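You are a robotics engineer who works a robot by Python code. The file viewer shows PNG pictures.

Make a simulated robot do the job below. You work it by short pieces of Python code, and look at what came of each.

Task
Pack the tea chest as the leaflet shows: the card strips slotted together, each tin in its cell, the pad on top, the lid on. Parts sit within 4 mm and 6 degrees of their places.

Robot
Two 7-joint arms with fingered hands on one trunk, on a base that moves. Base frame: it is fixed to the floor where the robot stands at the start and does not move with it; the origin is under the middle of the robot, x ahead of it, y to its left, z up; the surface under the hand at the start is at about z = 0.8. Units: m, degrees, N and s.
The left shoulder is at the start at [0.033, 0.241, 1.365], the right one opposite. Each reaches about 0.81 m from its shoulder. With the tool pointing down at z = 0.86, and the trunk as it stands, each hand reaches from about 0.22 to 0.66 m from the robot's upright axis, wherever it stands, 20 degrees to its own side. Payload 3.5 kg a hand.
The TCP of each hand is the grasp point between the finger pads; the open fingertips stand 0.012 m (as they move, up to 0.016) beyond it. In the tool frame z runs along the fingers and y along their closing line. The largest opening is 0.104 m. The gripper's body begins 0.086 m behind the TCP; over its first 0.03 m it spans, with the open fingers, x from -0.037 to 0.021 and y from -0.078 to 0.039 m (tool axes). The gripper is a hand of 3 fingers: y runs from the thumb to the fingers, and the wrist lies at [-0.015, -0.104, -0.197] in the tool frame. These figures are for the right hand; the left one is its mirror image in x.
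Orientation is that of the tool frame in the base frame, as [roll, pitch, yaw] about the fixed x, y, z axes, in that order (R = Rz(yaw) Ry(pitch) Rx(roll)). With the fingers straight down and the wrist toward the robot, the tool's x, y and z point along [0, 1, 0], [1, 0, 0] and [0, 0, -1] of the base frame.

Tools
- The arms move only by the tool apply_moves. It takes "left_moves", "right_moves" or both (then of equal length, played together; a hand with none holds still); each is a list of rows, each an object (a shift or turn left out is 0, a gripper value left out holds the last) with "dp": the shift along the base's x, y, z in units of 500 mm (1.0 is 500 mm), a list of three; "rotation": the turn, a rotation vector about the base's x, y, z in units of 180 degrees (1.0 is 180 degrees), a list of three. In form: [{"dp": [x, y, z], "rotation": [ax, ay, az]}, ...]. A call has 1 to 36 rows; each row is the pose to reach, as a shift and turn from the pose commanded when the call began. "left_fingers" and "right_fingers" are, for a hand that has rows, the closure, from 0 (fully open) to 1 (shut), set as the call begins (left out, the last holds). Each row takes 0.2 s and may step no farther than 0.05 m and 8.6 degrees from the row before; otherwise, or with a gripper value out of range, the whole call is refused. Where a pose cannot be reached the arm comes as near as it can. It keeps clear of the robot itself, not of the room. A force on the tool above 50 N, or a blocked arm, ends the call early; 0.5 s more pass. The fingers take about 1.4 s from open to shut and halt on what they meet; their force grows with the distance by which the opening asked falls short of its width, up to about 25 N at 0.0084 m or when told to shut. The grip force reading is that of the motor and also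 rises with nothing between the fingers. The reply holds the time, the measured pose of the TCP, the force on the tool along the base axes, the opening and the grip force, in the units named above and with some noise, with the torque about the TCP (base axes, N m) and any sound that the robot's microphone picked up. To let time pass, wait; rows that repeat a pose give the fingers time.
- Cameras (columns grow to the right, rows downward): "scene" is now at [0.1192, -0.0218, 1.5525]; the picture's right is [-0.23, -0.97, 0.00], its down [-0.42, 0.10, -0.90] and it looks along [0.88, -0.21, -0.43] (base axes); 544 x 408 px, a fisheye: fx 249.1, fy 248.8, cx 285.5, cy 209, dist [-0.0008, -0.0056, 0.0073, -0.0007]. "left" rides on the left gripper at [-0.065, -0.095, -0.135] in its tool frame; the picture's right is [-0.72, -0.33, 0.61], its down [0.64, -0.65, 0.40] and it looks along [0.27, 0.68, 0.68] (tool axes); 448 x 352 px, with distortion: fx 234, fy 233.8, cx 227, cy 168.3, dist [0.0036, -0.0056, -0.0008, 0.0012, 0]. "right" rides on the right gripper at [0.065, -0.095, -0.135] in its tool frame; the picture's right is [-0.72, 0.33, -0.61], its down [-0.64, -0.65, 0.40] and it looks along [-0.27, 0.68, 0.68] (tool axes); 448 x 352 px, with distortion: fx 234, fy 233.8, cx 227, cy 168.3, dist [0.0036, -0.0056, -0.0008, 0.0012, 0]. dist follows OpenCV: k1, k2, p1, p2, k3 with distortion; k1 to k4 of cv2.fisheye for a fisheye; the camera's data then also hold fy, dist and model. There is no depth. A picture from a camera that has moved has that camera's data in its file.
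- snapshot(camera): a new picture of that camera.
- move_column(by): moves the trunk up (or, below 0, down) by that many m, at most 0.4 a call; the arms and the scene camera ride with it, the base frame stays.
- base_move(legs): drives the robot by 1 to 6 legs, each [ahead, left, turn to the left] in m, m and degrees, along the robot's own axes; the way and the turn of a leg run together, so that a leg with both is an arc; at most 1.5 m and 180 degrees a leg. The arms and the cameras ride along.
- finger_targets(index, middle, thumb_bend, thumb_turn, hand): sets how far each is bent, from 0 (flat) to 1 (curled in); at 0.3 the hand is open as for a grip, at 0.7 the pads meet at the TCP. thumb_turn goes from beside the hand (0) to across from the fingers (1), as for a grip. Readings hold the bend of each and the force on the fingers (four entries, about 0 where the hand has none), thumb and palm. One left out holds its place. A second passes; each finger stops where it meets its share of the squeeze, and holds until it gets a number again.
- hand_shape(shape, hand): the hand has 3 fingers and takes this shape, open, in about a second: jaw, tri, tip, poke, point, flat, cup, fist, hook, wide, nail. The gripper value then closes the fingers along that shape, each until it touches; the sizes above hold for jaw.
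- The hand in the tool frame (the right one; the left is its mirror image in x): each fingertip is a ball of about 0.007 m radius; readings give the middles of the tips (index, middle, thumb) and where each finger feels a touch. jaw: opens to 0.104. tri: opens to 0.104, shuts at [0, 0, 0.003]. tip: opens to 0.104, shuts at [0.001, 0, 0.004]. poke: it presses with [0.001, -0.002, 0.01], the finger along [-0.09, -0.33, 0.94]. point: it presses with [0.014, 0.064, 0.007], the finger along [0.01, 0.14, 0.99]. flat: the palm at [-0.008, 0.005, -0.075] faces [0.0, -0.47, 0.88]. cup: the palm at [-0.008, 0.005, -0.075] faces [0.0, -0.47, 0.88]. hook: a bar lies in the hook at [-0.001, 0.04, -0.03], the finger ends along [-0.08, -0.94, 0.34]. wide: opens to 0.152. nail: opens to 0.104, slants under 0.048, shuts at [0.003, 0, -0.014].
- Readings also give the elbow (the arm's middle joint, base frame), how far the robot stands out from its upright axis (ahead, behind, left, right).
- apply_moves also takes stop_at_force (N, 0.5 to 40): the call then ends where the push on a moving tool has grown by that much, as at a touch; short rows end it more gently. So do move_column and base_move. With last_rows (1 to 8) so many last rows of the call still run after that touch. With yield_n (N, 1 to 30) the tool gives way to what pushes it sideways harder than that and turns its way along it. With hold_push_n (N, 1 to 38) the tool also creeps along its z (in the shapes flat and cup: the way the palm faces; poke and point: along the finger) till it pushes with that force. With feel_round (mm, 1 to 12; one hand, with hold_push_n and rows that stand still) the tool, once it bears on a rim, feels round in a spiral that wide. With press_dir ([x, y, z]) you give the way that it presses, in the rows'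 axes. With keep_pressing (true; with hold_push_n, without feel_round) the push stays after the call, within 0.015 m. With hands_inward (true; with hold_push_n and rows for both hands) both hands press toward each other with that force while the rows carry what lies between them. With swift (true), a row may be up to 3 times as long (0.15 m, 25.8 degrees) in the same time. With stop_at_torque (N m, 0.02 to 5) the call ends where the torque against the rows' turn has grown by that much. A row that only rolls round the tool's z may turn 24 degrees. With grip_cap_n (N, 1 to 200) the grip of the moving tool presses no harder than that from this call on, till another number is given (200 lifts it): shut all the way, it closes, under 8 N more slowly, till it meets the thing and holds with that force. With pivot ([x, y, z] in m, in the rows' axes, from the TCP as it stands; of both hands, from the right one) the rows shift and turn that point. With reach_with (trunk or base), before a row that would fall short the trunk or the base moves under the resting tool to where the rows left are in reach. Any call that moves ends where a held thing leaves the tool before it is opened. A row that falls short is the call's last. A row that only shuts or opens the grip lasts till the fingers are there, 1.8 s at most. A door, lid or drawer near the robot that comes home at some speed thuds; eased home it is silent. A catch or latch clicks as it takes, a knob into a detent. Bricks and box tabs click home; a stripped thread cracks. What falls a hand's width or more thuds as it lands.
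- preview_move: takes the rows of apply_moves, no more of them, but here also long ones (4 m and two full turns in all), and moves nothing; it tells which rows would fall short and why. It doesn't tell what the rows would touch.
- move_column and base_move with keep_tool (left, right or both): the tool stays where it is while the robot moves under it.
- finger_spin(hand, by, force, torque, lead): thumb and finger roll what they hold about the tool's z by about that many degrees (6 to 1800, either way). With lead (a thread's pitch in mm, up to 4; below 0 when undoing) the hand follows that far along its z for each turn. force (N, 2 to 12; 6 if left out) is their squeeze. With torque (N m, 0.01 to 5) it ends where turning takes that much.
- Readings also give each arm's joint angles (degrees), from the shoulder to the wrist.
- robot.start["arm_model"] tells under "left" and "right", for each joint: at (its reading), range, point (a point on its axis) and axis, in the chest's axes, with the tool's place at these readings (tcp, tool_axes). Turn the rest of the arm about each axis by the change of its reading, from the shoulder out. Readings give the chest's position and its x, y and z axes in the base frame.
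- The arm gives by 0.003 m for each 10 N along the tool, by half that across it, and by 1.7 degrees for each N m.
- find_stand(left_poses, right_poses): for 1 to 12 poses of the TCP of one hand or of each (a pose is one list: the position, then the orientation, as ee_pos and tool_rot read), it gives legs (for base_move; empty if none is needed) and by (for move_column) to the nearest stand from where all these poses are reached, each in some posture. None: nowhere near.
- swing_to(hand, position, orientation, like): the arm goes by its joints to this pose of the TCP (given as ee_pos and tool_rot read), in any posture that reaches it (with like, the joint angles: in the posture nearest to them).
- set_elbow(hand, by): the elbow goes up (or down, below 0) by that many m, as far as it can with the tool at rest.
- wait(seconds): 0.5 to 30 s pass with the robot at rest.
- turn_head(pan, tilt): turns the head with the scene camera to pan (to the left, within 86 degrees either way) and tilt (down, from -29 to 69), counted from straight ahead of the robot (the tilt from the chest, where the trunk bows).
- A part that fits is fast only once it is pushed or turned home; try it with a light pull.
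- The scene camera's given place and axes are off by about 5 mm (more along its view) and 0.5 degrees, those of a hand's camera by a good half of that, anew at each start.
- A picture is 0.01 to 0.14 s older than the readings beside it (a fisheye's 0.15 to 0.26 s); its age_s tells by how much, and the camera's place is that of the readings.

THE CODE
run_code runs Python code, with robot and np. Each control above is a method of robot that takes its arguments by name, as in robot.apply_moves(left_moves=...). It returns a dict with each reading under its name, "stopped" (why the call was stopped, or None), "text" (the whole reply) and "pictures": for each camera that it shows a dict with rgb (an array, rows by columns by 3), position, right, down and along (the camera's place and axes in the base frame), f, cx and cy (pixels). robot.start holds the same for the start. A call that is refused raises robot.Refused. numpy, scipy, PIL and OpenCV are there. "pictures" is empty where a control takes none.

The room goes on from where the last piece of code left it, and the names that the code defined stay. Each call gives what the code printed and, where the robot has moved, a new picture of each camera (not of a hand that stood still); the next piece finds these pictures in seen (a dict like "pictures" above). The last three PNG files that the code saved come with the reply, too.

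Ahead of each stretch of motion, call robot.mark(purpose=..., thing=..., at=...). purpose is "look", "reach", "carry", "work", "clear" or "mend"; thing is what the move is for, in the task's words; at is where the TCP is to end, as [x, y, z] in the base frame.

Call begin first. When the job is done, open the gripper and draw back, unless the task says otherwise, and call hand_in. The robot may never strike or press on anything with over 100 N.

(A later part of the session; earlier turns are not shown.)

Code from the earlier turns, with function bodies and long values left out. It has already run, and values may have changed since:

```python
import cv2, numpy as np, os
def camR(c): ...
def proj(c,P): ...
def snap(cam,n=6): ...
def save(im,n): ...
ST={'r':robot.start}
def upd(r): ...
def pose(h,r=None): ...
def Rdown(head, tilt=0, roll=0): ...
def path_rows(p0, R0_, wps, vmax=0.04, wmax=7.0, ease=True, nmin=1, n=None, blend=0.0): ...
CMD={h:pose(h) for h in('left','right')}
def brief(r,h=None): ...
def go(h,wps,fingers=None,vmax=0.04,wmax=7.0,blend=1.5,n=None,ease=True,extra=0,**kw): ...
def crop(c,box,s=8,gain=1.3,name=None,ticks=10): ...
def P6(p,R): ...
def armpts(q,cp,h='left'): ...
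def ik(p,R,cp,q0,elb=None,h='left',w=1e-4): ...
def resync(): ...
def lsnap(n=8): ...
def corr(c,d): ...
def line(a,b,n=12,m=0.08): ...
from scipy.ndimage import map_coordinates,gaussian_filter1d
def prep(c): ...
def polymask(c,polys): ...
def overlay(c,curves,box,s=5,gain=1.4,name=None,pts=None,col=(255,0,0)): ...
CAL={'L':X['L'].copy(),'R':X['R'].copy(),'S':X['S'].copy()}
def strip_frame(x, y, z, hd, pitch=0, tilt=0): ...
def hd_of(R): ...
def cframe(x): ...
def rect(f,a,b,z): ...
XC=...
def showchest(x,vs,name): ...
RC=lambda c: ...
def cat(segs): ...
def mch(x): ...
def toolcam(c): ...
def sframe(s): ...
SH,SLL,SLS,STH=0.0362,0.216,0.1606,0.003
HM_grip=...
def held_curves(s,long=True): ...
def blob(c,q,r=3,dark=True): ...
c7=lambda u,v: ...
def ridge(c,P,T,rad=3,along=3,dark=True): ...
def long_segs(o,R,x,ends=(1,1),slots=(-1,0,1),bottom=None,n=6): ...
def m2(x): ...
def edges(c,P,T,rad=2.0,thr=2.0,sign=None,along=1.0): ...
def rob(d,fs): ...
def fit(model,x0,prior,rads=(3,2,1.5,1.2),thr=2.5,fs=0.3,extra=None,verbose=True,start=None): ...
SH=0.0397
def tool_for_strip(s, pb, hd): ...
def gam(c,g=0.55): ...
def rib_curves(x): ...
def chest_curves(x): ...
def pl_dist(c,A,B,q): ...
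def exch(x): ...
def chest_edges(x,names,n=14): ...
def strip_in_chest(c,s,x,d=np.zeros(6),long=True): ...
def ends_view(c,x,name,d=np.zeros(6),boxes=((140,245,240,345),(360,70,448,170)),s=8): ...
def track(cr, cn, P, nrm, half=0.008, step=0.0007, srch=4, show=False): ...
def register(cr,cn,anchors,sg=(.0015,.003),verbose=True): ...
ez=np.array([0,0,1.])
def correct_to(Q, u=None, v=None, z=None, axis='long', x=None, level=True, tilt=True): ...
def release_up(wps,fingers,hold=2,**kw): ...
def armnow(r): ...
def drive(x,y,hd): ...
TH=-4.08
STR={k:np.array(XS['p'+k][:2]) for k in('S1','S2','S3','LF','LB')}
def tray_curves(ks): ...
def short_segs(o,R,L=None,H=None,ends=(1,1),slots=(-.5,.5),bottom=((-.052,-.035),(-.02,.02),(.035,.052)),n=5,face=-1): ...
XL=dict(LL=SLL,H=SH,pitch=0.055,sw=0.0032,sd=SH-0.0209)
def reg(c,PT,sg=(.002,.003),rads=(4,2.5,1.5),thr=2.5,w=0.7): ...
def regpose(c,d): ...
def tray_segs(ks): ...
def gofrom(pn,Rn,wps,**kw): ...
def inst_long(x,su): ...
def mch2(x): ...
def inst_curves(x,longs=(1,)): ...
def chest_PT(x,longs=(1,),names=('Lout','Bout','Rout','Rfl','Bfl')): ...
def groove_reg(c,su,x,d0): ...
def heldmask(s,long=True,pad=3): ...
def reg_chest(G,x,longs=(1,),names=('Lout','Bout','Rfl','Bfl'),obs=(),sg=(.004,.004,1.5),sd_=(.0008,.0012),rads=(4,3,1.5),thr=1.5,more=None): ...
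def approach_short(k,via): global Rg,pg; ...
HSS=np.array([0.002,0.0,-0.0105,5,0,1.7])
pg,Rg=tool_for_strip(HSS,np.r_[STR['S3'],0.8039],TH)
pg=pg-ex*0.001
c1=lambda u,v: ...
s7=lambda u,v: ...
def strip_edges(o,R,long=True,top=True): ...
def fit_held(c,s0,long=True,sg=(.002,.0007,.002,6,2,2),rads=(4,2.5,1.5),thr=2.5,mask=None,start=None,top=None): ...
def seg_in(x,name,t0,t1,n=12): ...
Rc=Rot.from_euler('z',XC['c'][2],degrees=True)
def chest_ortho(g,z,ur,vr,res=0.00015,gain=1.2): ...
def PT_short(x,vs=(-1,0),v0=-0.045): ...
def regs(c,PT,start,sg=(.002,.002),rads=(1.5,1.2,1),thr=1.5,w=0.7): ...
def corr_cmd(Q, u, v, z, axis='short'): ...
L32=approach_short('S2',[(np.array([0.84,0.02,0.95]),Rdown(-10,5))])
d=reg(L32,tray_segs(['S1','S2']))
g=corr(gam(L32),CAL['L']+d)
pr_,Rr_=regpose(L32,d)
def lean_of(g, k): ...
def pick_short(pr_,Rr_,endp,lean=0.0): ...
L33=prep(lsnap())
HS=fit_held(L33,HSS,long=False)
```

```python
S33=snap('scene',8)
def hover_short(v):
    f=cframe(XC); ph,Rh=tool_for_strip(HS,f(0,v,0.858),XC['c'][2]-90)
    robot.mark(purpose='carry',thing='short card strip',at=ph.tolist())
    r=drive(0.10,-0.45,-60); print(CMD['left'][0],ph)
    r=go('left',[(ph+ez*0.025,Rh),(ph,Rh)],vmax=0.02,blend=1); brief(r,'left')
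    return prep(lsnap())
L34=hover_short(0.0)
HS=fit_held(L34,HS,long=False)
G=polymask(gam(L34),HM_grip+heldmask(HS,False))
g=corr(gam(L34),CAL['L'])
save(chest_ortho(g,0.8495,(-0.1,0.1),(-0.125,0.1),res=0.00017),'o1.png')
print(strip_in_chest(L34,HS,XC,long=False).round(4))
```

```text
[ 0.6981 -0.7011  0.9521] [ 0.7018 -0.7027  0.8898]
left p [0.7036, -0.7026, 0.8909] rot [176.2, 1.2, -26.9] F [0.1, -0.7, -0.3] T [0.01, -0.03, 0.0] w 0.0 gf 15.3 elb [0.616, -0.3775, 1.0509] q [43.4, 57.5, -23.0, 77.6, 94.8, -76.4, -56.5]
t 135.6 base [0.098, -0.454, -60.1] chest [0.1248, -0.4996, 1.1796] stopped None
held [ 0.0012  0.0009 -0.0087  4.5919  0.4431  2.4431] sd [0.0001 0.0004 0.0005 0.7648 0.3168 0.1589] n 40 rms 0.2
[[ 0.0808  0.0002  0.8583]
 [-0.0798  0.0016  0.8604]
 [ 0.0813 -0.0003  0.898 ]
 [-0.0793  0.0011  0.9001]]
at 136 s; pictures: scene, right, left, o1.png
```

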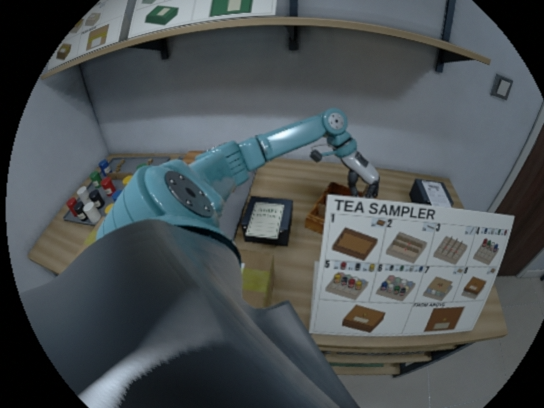

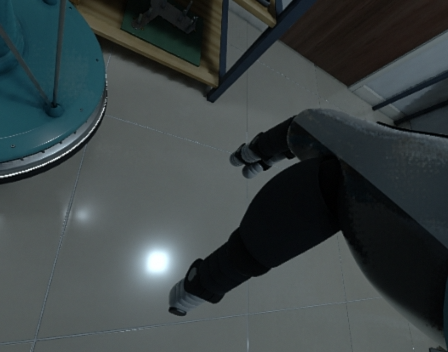

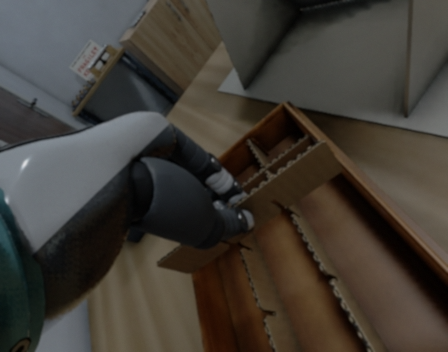

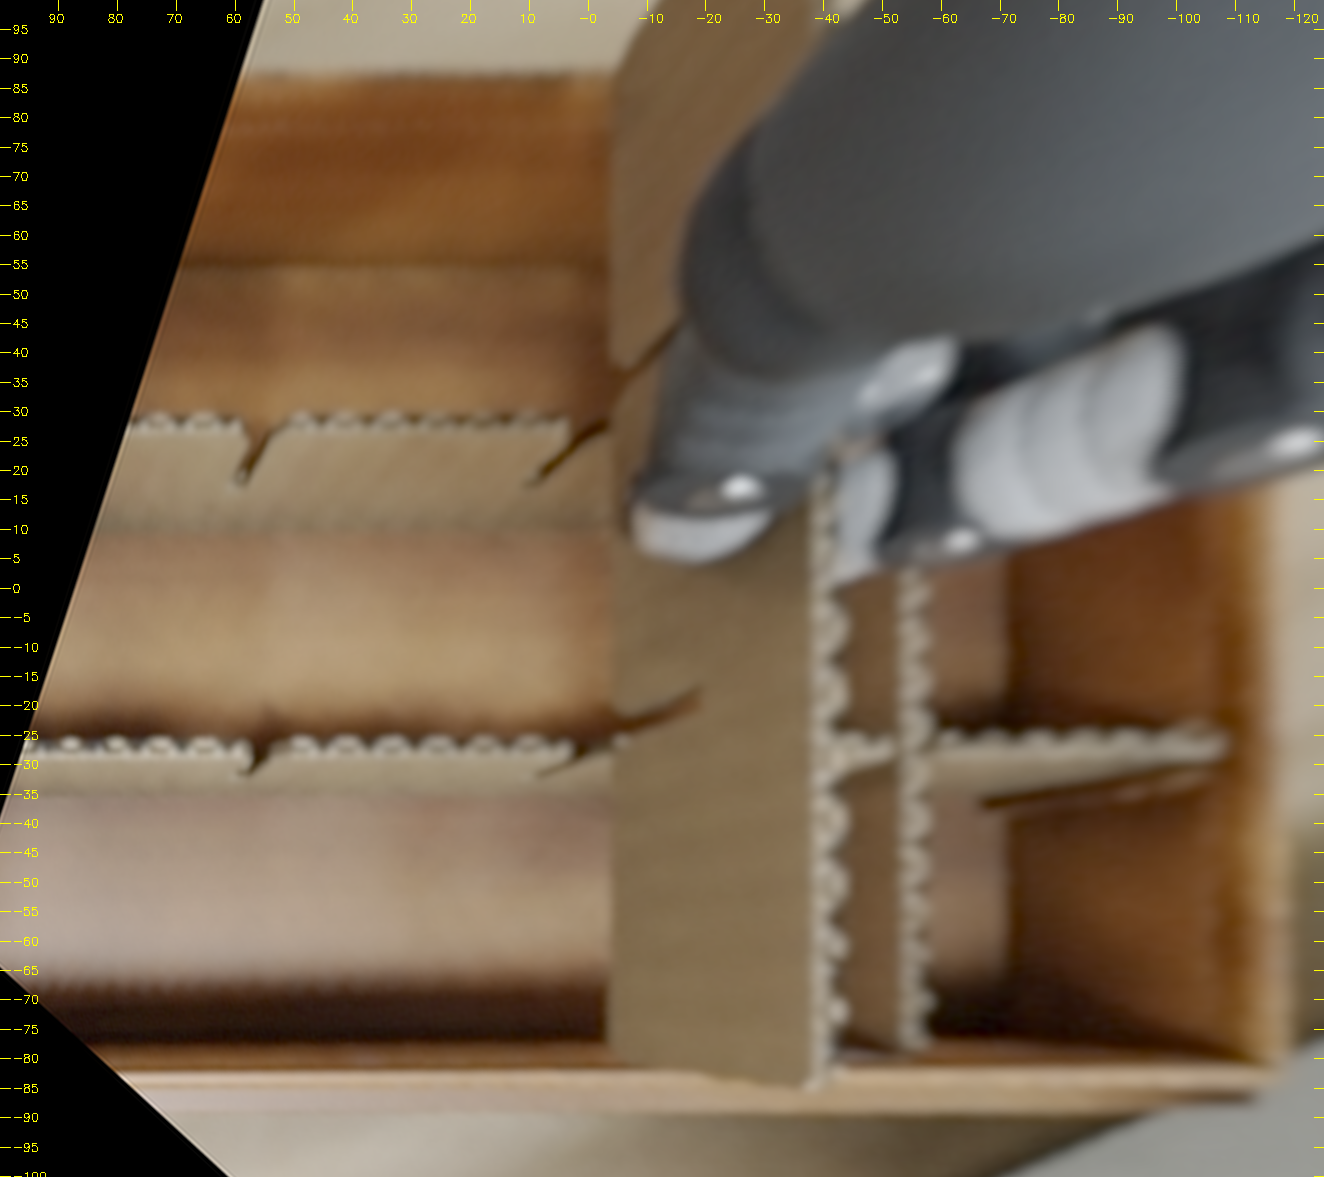

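```python
def PT_short(x,k,placed=()):
    f=cframe(x); v0=k*0.055+0.01
    segs=[seg_in(x,'Bout',v0-0.005,v0+0.04),seg_in(x,'Bfl',v0,v0+0.045),seg_in(x,'Rout',-0.075,-0.01),seg_in(x,'Ffl',v0-0.005,min(v0+0.065,0.1)),seg_in(x,'Fsh',v0,min(v0+0.055,0.1),6)]
    for su in(1,-1):
        o,R=inst_long(x,su); segs+=long_segs(o,R,XL,(0,0),[s for s in(k,k+1) if s<=1] if su>0 else (),[(v0,min(v0+0.06,0.098))])
        segs.append(line(o+R.apply([-STH/2,v0,0]),o+R.apply([-STH/2,v0+0.035,0]),8,0))
    if k==1: segs+=[seg_in(x,'Lfl',-0.07,-0.04,6),seg_in(x,'Lfl',-0.015,0.015,6),seg_in(x,'Lout',-0.07,0.0,10)]
    return cat(segs)
st=np.r_[camR(g).T@Rc.apply([-0.0005,0,-0.001]),0,0,0]
d=regs(G,PT_short(XC,0),st,rads=(2,1.5,1.2,1)); print(d, Rc.inv().apply(camR(g)@d[:3]),np.degrees(Rc.inv().apply(camR(g)@d[3:])))
g=corr(G,CAL['L']+d)
overlay(g,chest_curves(XC)[:4]+inst_curves(XC,(1,-1)),(170,90,448,352),5,1.2,'o1.png',pts=reg.E)
Q=strip_in_chest(L34,HS,XC,d,long=False); print(Q.round(4))
```

```text
n 83 med|r| 0.274 cost 28.4
sd [0.0004 0.0003 0.0002 0.0016 0.0017 0.0014]
[ 0.0002  0.001   0.0017  0.0029  0.0018 -0.0022] [ 0.0009 -0.0006 -0.0017] [-0.0943  0.2003 -0.0723]
[[ 0.081  -0.0008  0.8563]
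 [-0.0796  0.0008  0.8589]
 [ 0.0816 -0.0013  0.8959]
 [-0.0789  0.0003  0.8986]]
at 136 s; pictures: o1.png
```

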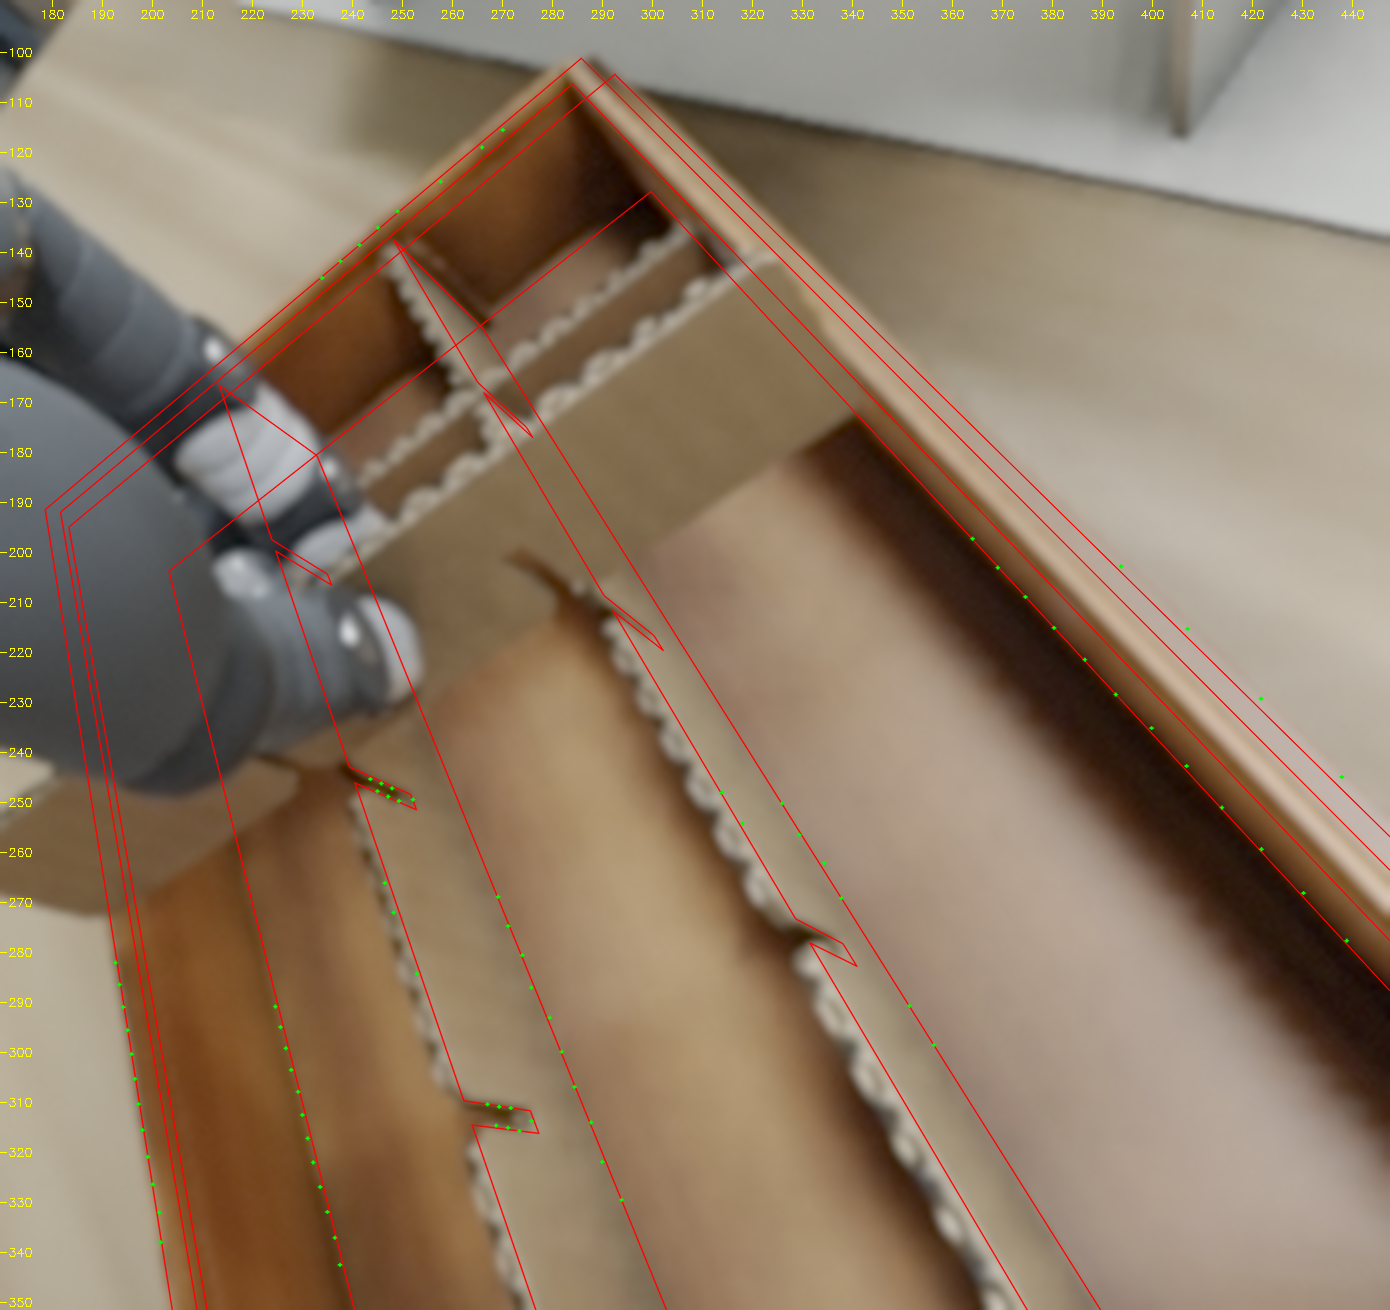

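```python
def insert_short(Q,v):
    z1=min(0.855,(Q[0,2]+Q[1,2])/2-0.001)
    p1,R1=corr_cmd(Q,0,v,z1); D=z1-0.8035
    robot.mark(purpose='work',thing='short card strip',at=(p1-ez*(z1-0.808)).tolist())
    p0,R0_=CMD['left']; rows=path_rows(p0,R0_,[(p1,R1)],n=1)
    zs=list(np.arange(0.002,0.0125,0.002))+list(np.arange(0.0155,D-0.009,0.004)); zs+=list(np.linspace(zs[-1],D,7)[1:])
    rows+=[{'dp':((p1-ez*z-p0)/0.5).tolist(),'rotation':rows[0]['rotation']} for z in zs]
    r=upd(robot.apply_moves(left_moves=rows,stop_at_force=4)); brief(r,'left'); print(len(rows),'went',(p1-pose('left')[0]).round(4),'to floor',z1-0.8097)
    if r['stopped']: resync()
    else: CMD['left']=(p1-ez*zs[-1],R1)
    c=prep(lsnap()); crop(gam(c),(130,60,448,352),4,1.1,'o1.png'); return c
L35=insert_short(Q,0.0)
```

```text
corr [-0.0007  0.     -0.0026] [-0.64 -0.95  0.59]
left p [0.7019, -0.7017, 0.8403] rot [175.6, 0.4, -26.4] F [0.3, -2.2, -0.8] T [-0.02, 0.01, 0.02] w 0.0 gf 15.0 elb [0.6102, -0.3728, 1.0308] q [38.2, 55.1, -22.6, 74.9, 94.0, -70.9, -61.7]
t 140.2 base [0.098, -0.4539, -60.1] chest [0.1247, -0.4999, 1.1795] stopped stopped in row 20 (left hand): the force on the tool changed by as much as was asked; the commanded pose now lies on the row's line, as far along as the tool got
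20 went [-0.001  -0.0001  0.0469] to floor 0.04530000000000001
at 140 s; pictures: scene, left, o1.png
```

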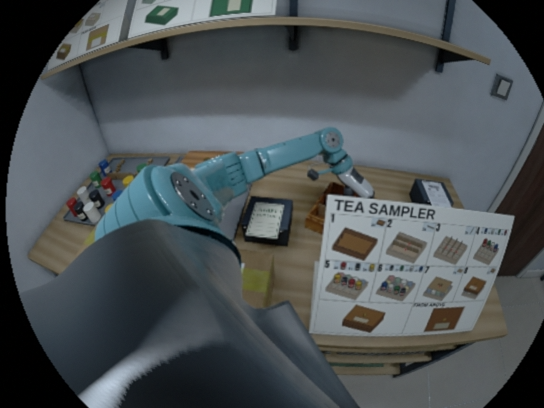

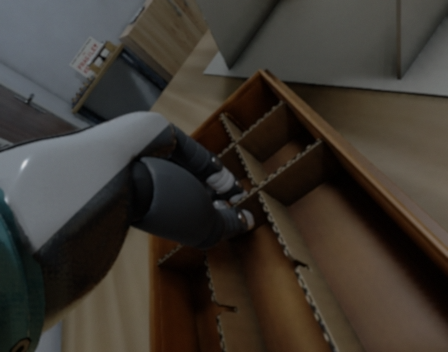

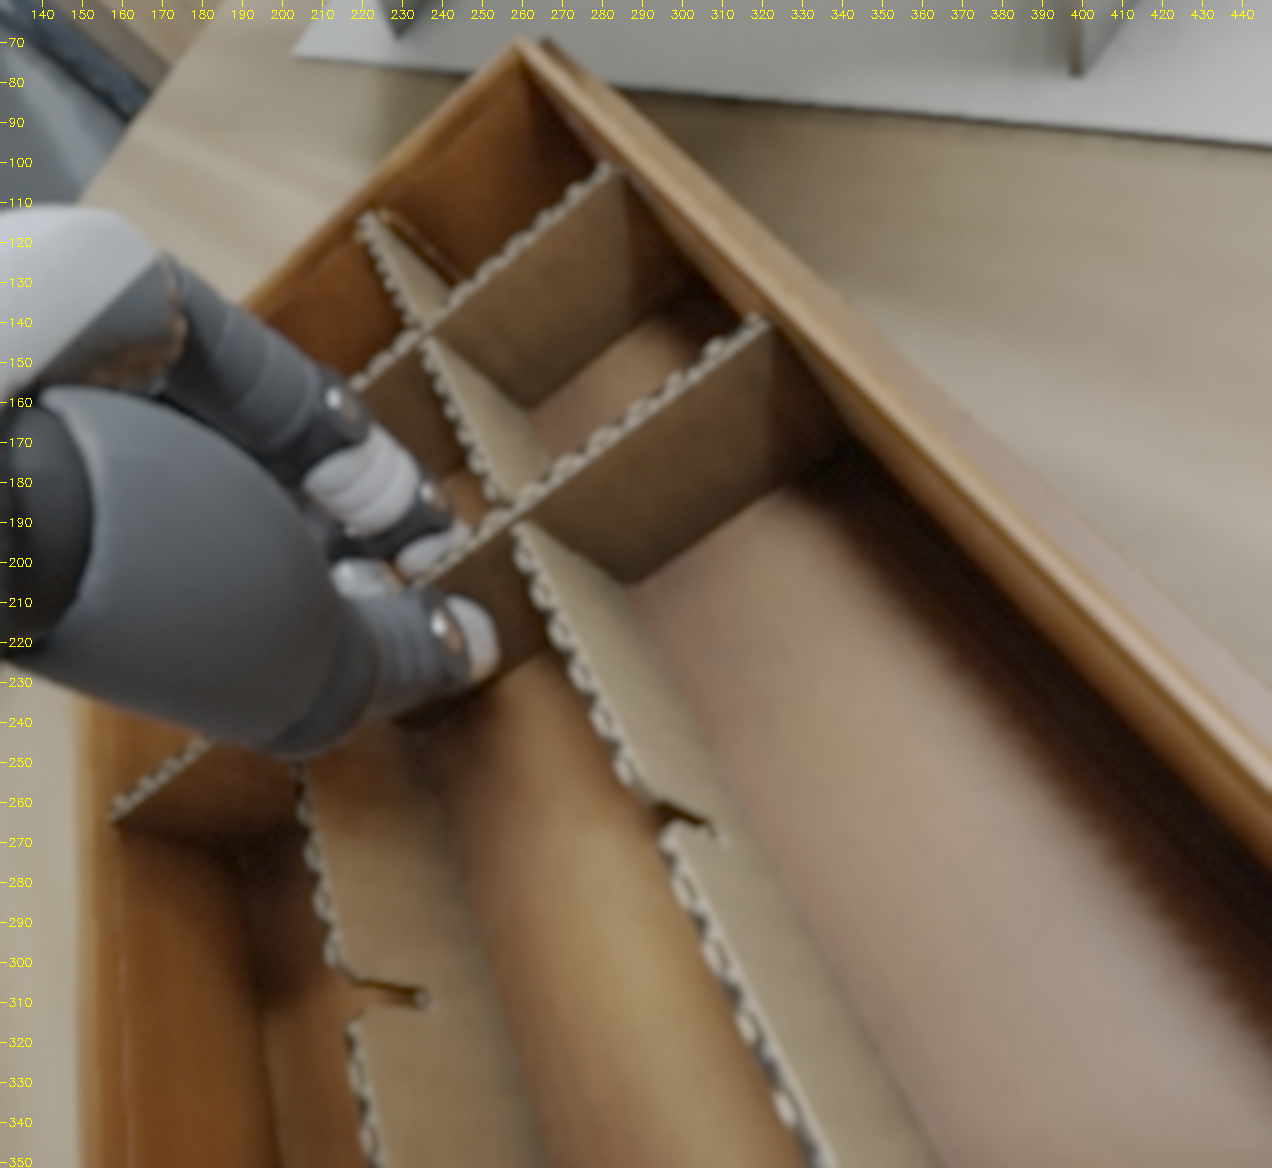

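```python
p,R=CMD['left']
robot.mark(purpose='clear',thing='short card strip',at=[0.71,-0.68,0.95])
r=release_up([(p+ez*0.03,R),(p+ez*0.06,R),(np.array([0.71,-0.68,0.95]),Rdown(-110,6))],0.86,vmax=0.025,blend=1.2); brief(r,'left')
L36=prep(lsnap()); crop(gam(L36),(130,60,448,352),4,1.1,'o2.png');
L37=approach_short('S1',[(np.array([0.83,0.02,0.95]),Rdown(-10,5))])
d=reg(L37,tray_segs(['S1'])); print(d)
g=corr(gam(L37),CAL['L']+d)
overlay(g,tray_curves(['S1']),(130,100,448,352),4,1.1,'o1.png',pts=reg.E);
pr_,Rr_=regpose(L37,d); print(pr_,CMD['left'][0],np.degrees((Rr_*CMD['left'][1].inv()).as_rotvec())); print(lean_of(g,'S1'))
```

```text
left p [0.7104, -0.6796, 0.9501] rot [174.1, 0.2, -20.1] F [-0.3, -1.1, -0.4] T [-0.01, 0.01, 0.02] w 0.0149 gf 0.0 elb [0.6236, -0.3365, 1.0764] q [38.2, 66.0, -15.3, 87.2, 98.7, -74.3, -46.7]
t 143.3 base [0.098, -0.454, -60.1] chest [0.1248, -0.4997, 1.1796] stopped None
left p [0.9007, 0.1788, 0.866] rot [174.7, 0.0, 87.5] F [0.2, -0.1, -0.1] T [0.01, 0.03, 0.04] w 0.0122 gf 0.1 elb [0.511, 0.2711, 1.0053] q [-29.0, 41.8, 63.6, 92.9, 40.6, -63.0, 18.6]
t 151.6 base [0.1323, 0.0019, -60.4] chest [0.1613, -0.0446, 1.1793] stopped None
n 28 med|r| 0.191 cost 7.5
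[ 0.0013  0.0012  0.0018 -0.0005  0.0009 -0.0005]
[0.9016 0.1799 0.8634] [0.8999 0.1799 0.8661] [-0.0542 -0.2027 -0.1299]
(np.float64(-0.0007556456911961871), array([ 4.2,  4.2,  4.3,  4.4,  4.4,  4.4,  4.5,  4.5,  4.7,  5. ,  5.4,  5.9,  6.4,  6.8,  7.1,  8.1, 10.8, 14.5, 17.4, 18.3, 17.2, 15. , 12.9,
       11.8, 11.6, 12. , 12.5, 12.8, 13. , 13.1, 13.2, 13.2, 13.1, 12.8, 12.3, 11.6, 10.7,  9.8,  8.9,  8.1,  7.4,  6.9,  6.6,  6.5,  6.7,  6.9,
        7.1,  7.3,  7.3,  7.3,  7.1,  7. ,  6.8,  6.7,  7. ,  7.8,  9.2, 11. , 12.5, 13.6, 14.1]))
at 152 s; pictures: scene, right, left, o2.png, o1.png
```

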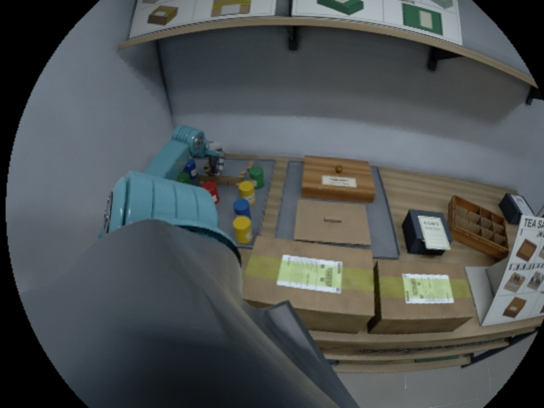

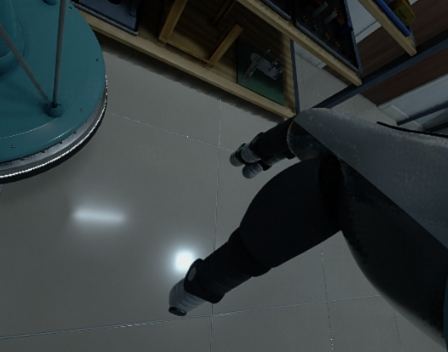

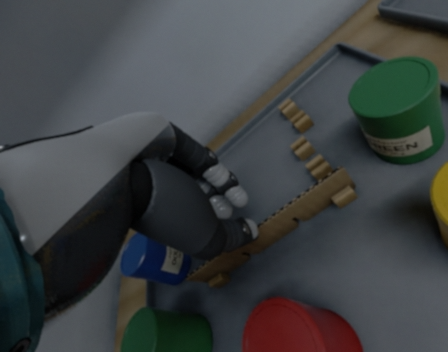

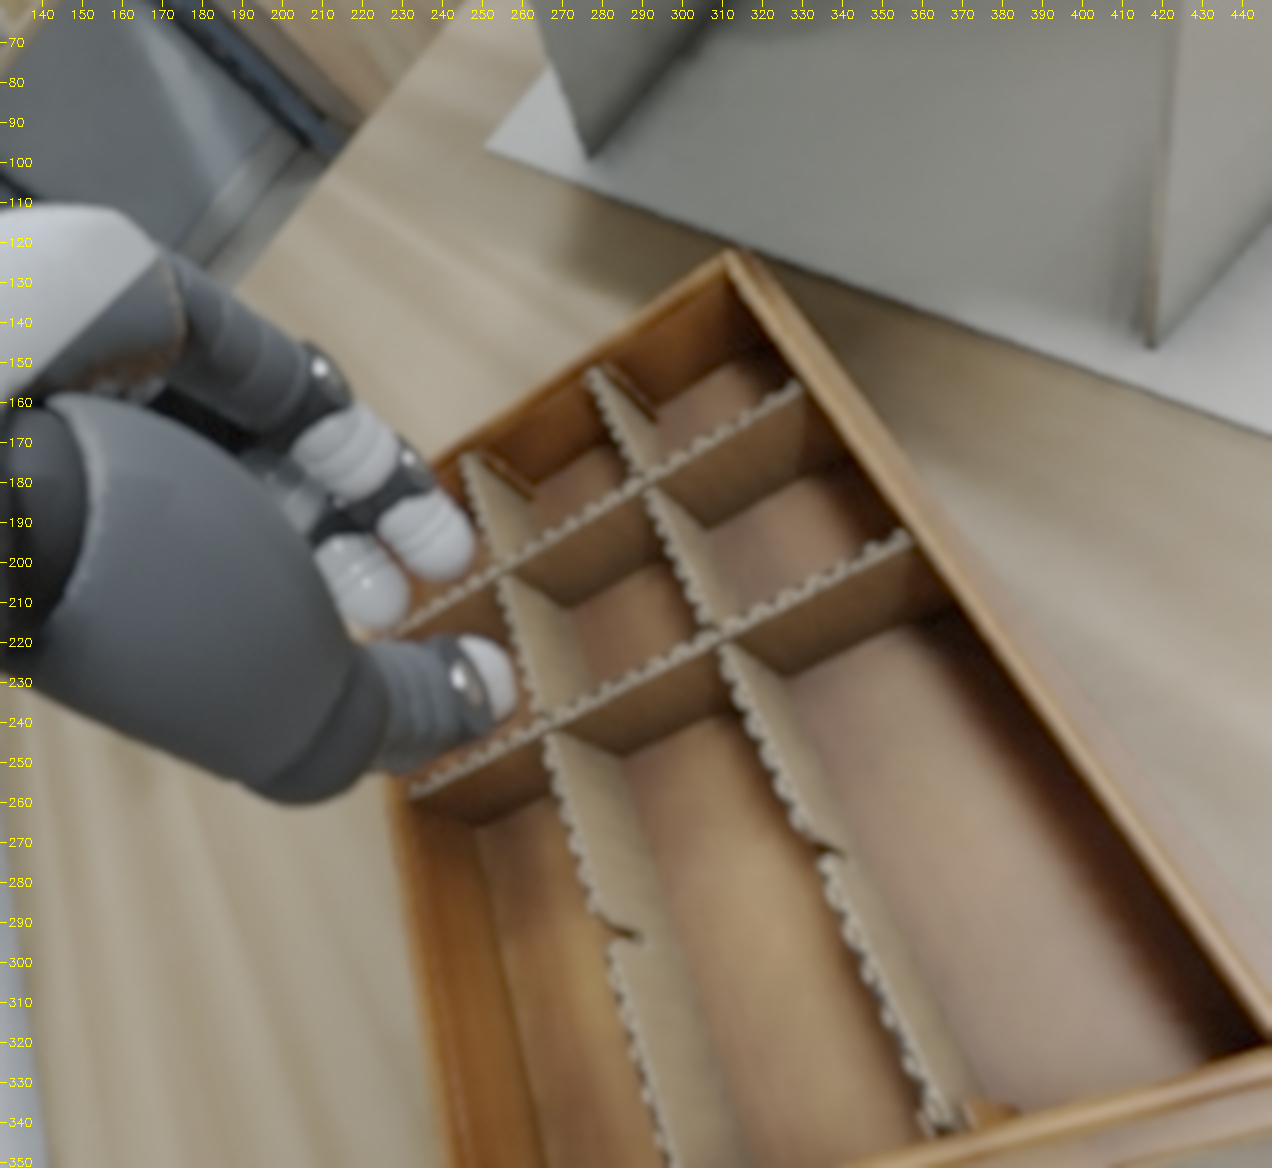

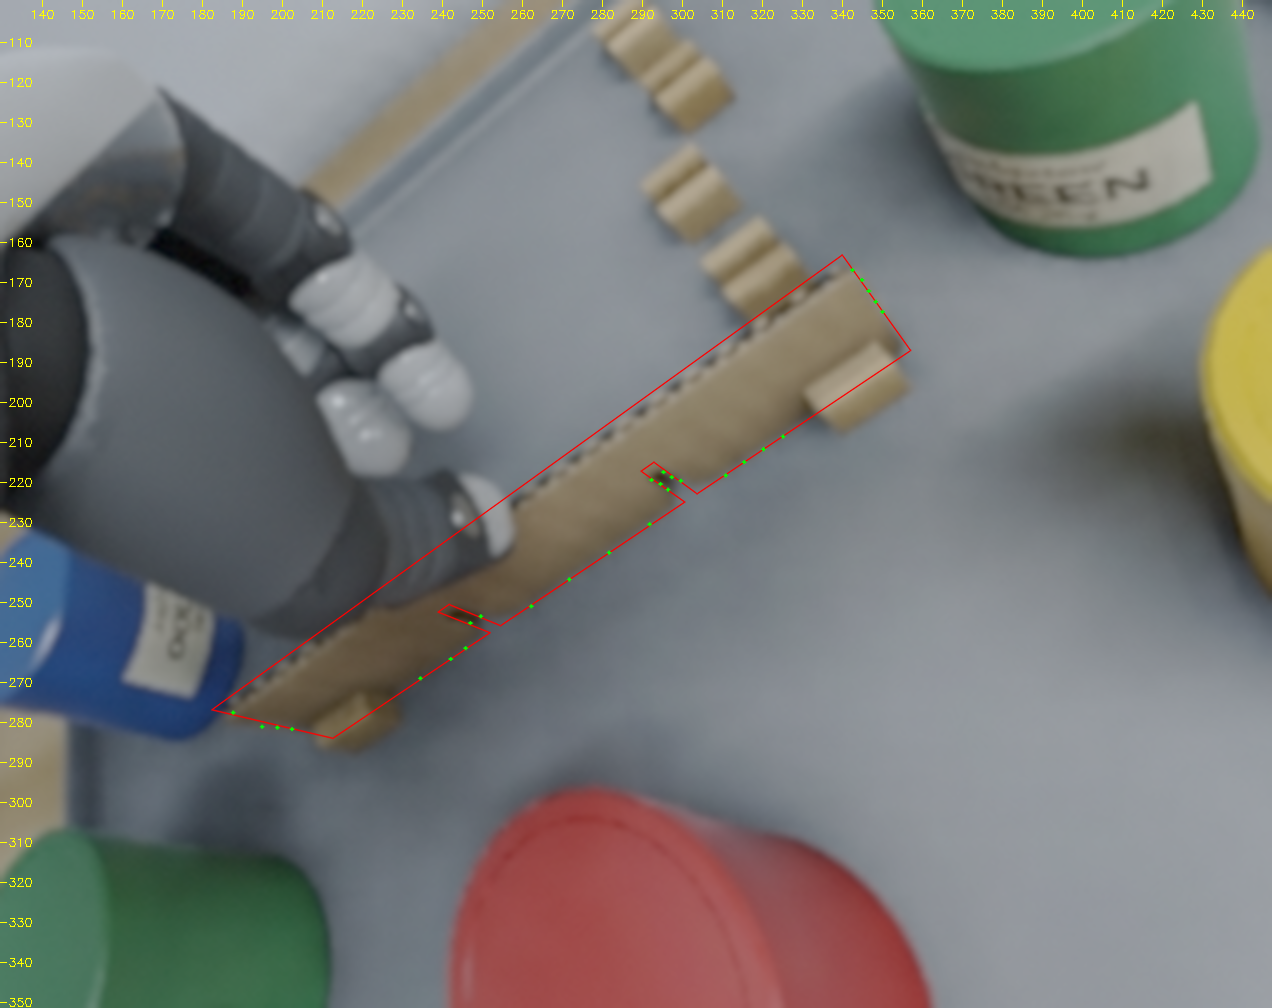

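```python
pr_[2]=0.865; pr_[0]-=0.0003
r=pick_short(pr_,Rr_,[0.76,-0.205,0.95],lean=-0.003)
L38=prep(lsnap()); HS=fit_held(L38,HSS,long=False)
overlay(toolcam(gam(L38)),held_curves(HS,False),(130,100,448,352),4,1.1,'o1.png',pts=fit_held.E);
```

```text
[[-0.0064, 0.0061, 0.0043], [0.0114, 0.0071, 0.0035], [0.0005, -0.0059, 0.0026]] [9.1, 5.0, 0.0, 0.0, 14.1, 0.0] [-0.3, -0.1, 0.0]
every row is in reach
left fingertips at the last pose, as now bent (base frame): [[0.752, -0.208, 0.947], [0.767, -0.217, 0.947], [0.763, -0.2, 0.946]]
left p [0.7601, -0.2058, 0.9517] rot [173.0, 0.0, -27.0] F [-0.4, 0.5, -0.3] T [-0.03, -0.01, 0.01] w 0.0 gf 15.1 elb [0.6723, 0.1117, 1.2281] q [-41.4, 108.8, 27.3, 80.2, 154.5, -52.9, -82.3]
t 160.7 base [0.1323, 0.0019, -60.4] chest [0.162, -0.0444, 1.1776] stopped None
held [ 0.0013  0.0013 -0.0077  4.2761  0.4594  0.9424] sd [0.0001 0.0004 0.0005 0.7896 0.2982 0.1568] n 44 rms 0.16
at 161 s; pictures: scene, left, o1.png
```

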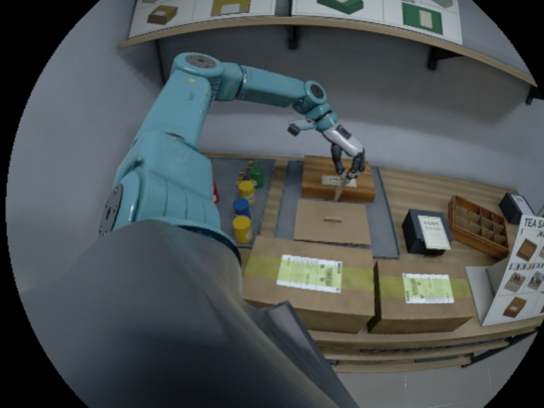

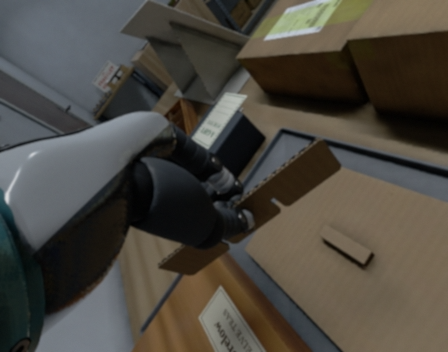

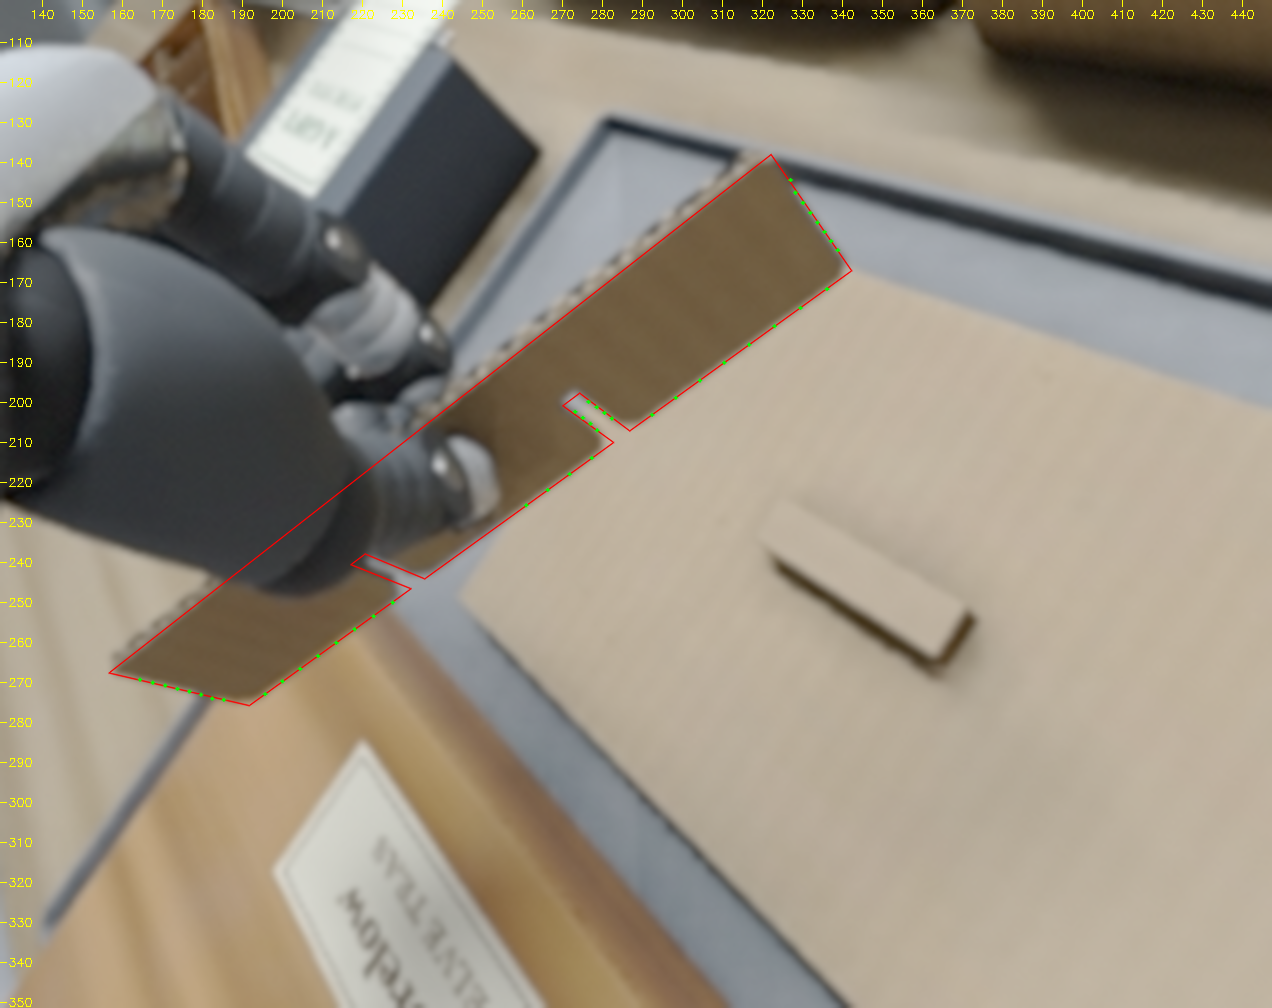

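```python
S38=snap('scene',8)
print([j['range'] for j in robot.start['arm_model']['left']['joints']] if 'joints' in robot.start['arm_model']['left'] else robot.start['arm_model']['left'])
f=cframe(XC); ph,Rh=tool_for_strip(HS,f(0,0.055,0.858),XC['c'][2]-90); sh=np.array([0.034,0.453,0])
print(robot.preview_move(left_moves=path_rows(*CMD['left'],[(ph+sh,Rh),(ph+sh-ez*0.055,Rh)]))['text'])
```

```text
{'at': [26.11, 4.95, -20.16, 128.77, 0.12, -114.95, 20.79], 'range': [[-66.0, 170.0], [-23.0, 147.0], [-147.0, 147.0], [2.0, 144.0], [-164.0, 164.0], [-115.0, 115.0], [-172.0, 172.0]], 'point': [[0.02, 0.1735, 0.0], [0.02, 0.2405, 0.0], [0.0597, 0.2483, -0.0809], [0.1768, 0.2567, -0.2587], [0.2371, 0.2238, -0.195], [0.3114, 0.1629, -0.032], [0.3461, 0.1629, -0.0747]], 'axis': [[0.0, -1.0, 0.0], [0.8979, 0.0, 0.4401], [-0.4385, -0.0864, 0.8946], [-0.2737, -0.9352, -0.2245], [-0.3929, 0.3217, -0.8615], [-0.2756, -0.9349, -0.2235], [-0.6297, 0.0, 0.7768]], 'slides': [False, False, False, False, False, False, False], 'tcp': [0.4228, 0.1478, -0.2254], 'tool_axes': [[0.0, 1.0, 0.0], [0.9994, 0.0, 0.0354], [0.0354, 0.0, -0.9994]]}
left hand would fall short: row 5 (row 5: joint 1, 5 at its end (1 is at the shoulder); short by 0.012 m and 0.0 degrees; another posture of the arm reaches the last pose; with reach_with the robot looks for a place from which the rows are in reach)
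left fingertips at the last pose, as now bent (base frame): [[0.753, -0.204, 0.832], [0.769, -0.213, 0.831], [0.764, -0.196, 0.832]]
at 161 s; pictures: scene
```

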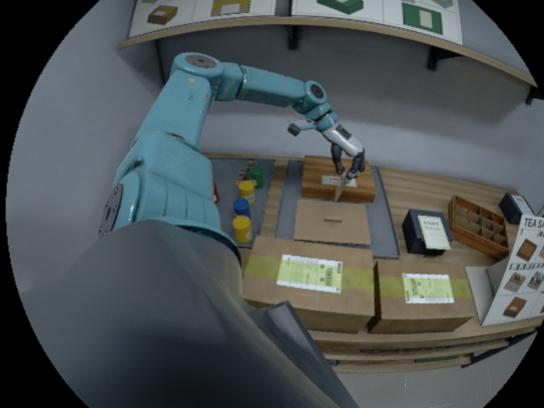

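```python
robot.mark(purpose='carry',thing='short card strip',at=ph.tolist())
r=upd(robot.set_elbow(hand='left',by=-0.15)); resync(); brief(r,'left')
print(robot.preview_move(left_moves=path_rows(*CMD['left'],[(ph+sh,Rh),(ph+sh-ez*0.055,Rh)]))['text'])
```

```text
left p [0.7602, -0.2047, 0.9508] rot [173.0, 0.0, -26.9] F [0.4, -0.5, 0.7] T [0.0, -0.01, -0.01] w 0.0 gf 15.3 elb [0.6747, 0.1279, 1.1877] q [-66.4, 102.1, 63.1, 80.1, 137.8, -58.4, -72.4]
t 162.0 base [0.1323, 0.0019, -60.4] chest [0.1607, -0.0433, 1.18] stopped None
left hand would fall short: row 5 (row 5: joint 1, 5 at its end (1 is at the shoulder); short by 0.012 m and 0.0 degrees; another posture of the arm reaches the last pose; with reach_with the robot looks for a place from which the rows are in reach)
left fingertips at the last pose, as now bent (base frame): [[0.753, -0.204, 0.831], [0.768, -0.213, 0.831], [0.764, -0.196, 0.831]]
at 162 s; pictures: scene
```

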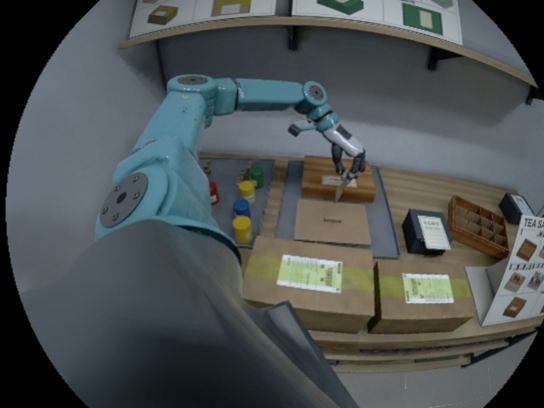

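```python
r=ST['r']; cp,_,_=armnow(r); q0=np.array(r['left_joint angles'])
for tz in(0.95,):
    pt=ph+sh; pt[2]=tz
    for el in(1.07,1.10,1.13):
        q1,e1,e2,pts=ik(pt,Rh,cp,np.array([43,62,-20,80,97,-78,-55.]),elb=el); print(q1.round(),round(e1,4),pts[3].round(3))
        for t in np.linspace(0,1,7):
            pp,Rm,pts=armpts(q0+(q1-q0)*t,cp); print('  ',pp.round(3),np.degrees(np.arccos(-Rm[2,2])).round(),pts[3].round(2),pts[5].round(2))
```

```text
[ 41.  63. -12.  79.  98. -86. -58.] 0.0 [0.659 0.104 1.071]
   [ 0.76  -0.205  0.951] 7.0 [0.67 0.13 1.19] [ 0.83 -0.1   1.13]
   [ 0.798 -0.152  0.972] 5.0 [0.66 0.16 1.19] [ 0.85 -0.05  1.16]
   [ 0.816 -0.111  0.974] 4.0 [0.65 0.19 1.17] [ 0.86 -0.    1.17]
   [ 0.816 -0.094  0.961] 4.0 [0.65 0.2  1.14] [0.86 0.02 1.15]
   [ 0.804 -0.106  0.944] 5.0 [0.65 0.19 1.11] [0.86 0.   1.13]
   [ 0.784 -0.146  0.937] 6.0 [0.65 0.15 1.08] [ 0.85 -0.04  1.12]
   [ 0.762 -0.201  0.95 ] 4.0 [0.66 0.1  1.07] [ 0.83 -0.1   1.14]
[ 47.  69. -26.  79. 107. -79. -59.] 0.0 [0.666 0.117 1.099]
   [ 0.76  -0.205  0.951] 7.0 [0.67 0.13 1.19] [ 0.83 -0.1   1.13]
   [ 0.796 -0.158  0.97 ] 5.0 [0.66 0.16 1.19] [ 0.85 -0.05  1.16]
   [ 0.812 -0.122  0.971] 4.0 [0.66 0.18 1.18] [ 0.86 -0.01  1.16]
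   [ 0.812 -0.107  0.96 ] 4.0 [0.65 0.19 1.16] [0.86 0.   1.15]
   [ 0.801 -0.119  0.946] 5.0 [0.65 0.18 1.13] [ 0.86 -0.01  1.13]
   [ 0.783 -0.153  0.94 ] 6.0 [0.66 0.16 1.11] [ 0.85 -0.05  1.13]
   [ 0.762 -0.201  0.95 ] 4.0 [0.67 0.12 1.1 ] [ 0.83 -0.1   1.14]
[ 58.  74. -44.  79. 115. -73. -62.] 0.0 [0.671 0.124 1.126]
   [ 0.76  -0.205  0.951] 7.0 [0.67 0.13 1.19] [ 0.83 -0.1   1.13]
   [ 0.794 -0.162  0.968] 5.0 [0.67 0.16 1.2 ] [ 0.85 -0.05  1.16]
   [ 0.81  -0.128  0.969] 4.0 [0.66 0.18 1.19] [ 0.85 -0.02  1.16]
   [ 0.81  -0.116  0.958] 5.0 [0.65 0.19 1.17] [ 0.86 -0.    1.15]
   [ 0.798 -0.128  0.945] 6.0 [0.65 0.18 1.14] [ 0.85 -0.02  1.13]
   [ 0.78 -0.16  0.94] 6.0 [0.66 0.16 1.13] [ 0.85 -0.05  1.12]
   [ 0.762 -0.201  0.95 ] 4.0 [0.67 0.12 1.13] [ 0.83 -0.1   1.14]
at 162 s; pictures: none, as the robot has not moved
```

```python
pt=ph+sh; pt[2]=0.948
robot.mark(purpose='carry',thing='short card strip',at=ph.tolist())
r=upd(robot.swing_to(hand='left',position=pt.tolist(),orientation=P6(pt,Rh)[3:],like=[41,63,-12,79,98,-84,-58])); resync(); brief(r,'left')
t=robot.preview_move(left_moves=path_rows(*CMD['left'],[(ph+sh,Rh),(ph+sh-ez*0.055,Rh)]))['text']; print(t)
if t.startswith('every') and r['left_finger forces'][4]>5:
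    L39=hover_short(0.055)
    HS=fit_held(L39,HS,long=False)
    G=polymask(gam(L39),HM_grip+heldmask(HS,False)); g=corr(gam(L39),CAL['L'])
    st=np.r_[camR(g).T@Rc.apply([0,0,-0.0015]),0,0,0]
    d=regs(G,PT_short(XC,1),st,rads=(2,1.5,1.2,1)); print(d, Rc.inv().apply(camR(g)@d[:3]),np.degrees(Rc.inv().apply(camR(g)@d[3:])))
    g=corr(G,CAL['L']+d)
    overlay(g,chest_curves(XC)[:4]+inst_curves(XC,(1,-1)),(170,60,448,352),4,1.2,'o1.png',pts=reg.E)
    Q=strip_in_chest(L39,HS,XC,d,long=False); print(Q.round(4)); print(strip_in_chest(L39,HS,XC,long=False).round(4))
```

```text
left p [0.7622, -0.2015, 0.9484] rot [176.0, 0.6, -27.9] F [0.2, 0.2, -0.4] T [0.01, 0.0, 0.02] w 0.0 gf 14.8 elb [0.6583, 0.1022, 1.0674] q [40.7, 62.3, -11.1, 79.3, 97.4, -86.6, -57.6]
t 165.7 base [0.1323, 0.0019, -60.4] chest [0.1606, -0.0435, 1.1795] stopped None
every row is in reach
left fingertips at the last pose, as now bent (base frame): [[0.754, -0.203, 0.831], [0.768, -0.211, 0.832], [0.764, -0.196, 0.831]]
[ 0.7309 -0.6487  0.9484] [ 0.7282 -0.6544  0.8899]
left p [0.7294, -0.6533, 0.8898] rot [175.9, 0.5, -27.8] F [0.4, 0.2, -0.7] T [0.01, 0.0, -0.02] w 0.0 gf 15.0 elb [0.6148, -0.3487, 1.043] q [35.9, 58.7, -11.9, 76.3, 95.3, -81.6, -63.3]
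t 169.6 base [0.1006, -0.4489, -59.2] chest [0.1299, -0.4946, 1.1802] stopped None
held [ 0.0028  0.0013 -0.0087  5.4389 -1.9645  0.3372] sd [0.0003 0.0006 0.0007 1.3754 0.6692 0.4209] n 34 rms 0.24
n 94 med|r| 0.384 cost 45.9
sd [0.0004 0.0003 0.0002 0.0014 0.0016 0.0014]
[0.0009 0.001  0.0025 0.0006 0.0005 0.0033] [ 0.0006 -0.0009 -0.0026] [ 0.0431 -0.1115 -0.1556]
[[ 0.0805  0.0572  0.8542]
 [-0.08    0.056   0.8611]
 [ 0.0822  0.0564  0.8939]
 [-0.0783  0.0552  0.9008]]
[[ 0.0798  0.0584  0.8566]
 [-0.0806  0.0567  0.8638]
 [ 0.0816  0.0576  0.8963]
 [-0.0788  0.056   0.9034]]
at 170 s; pictures: scene, right, left, o1.png
```

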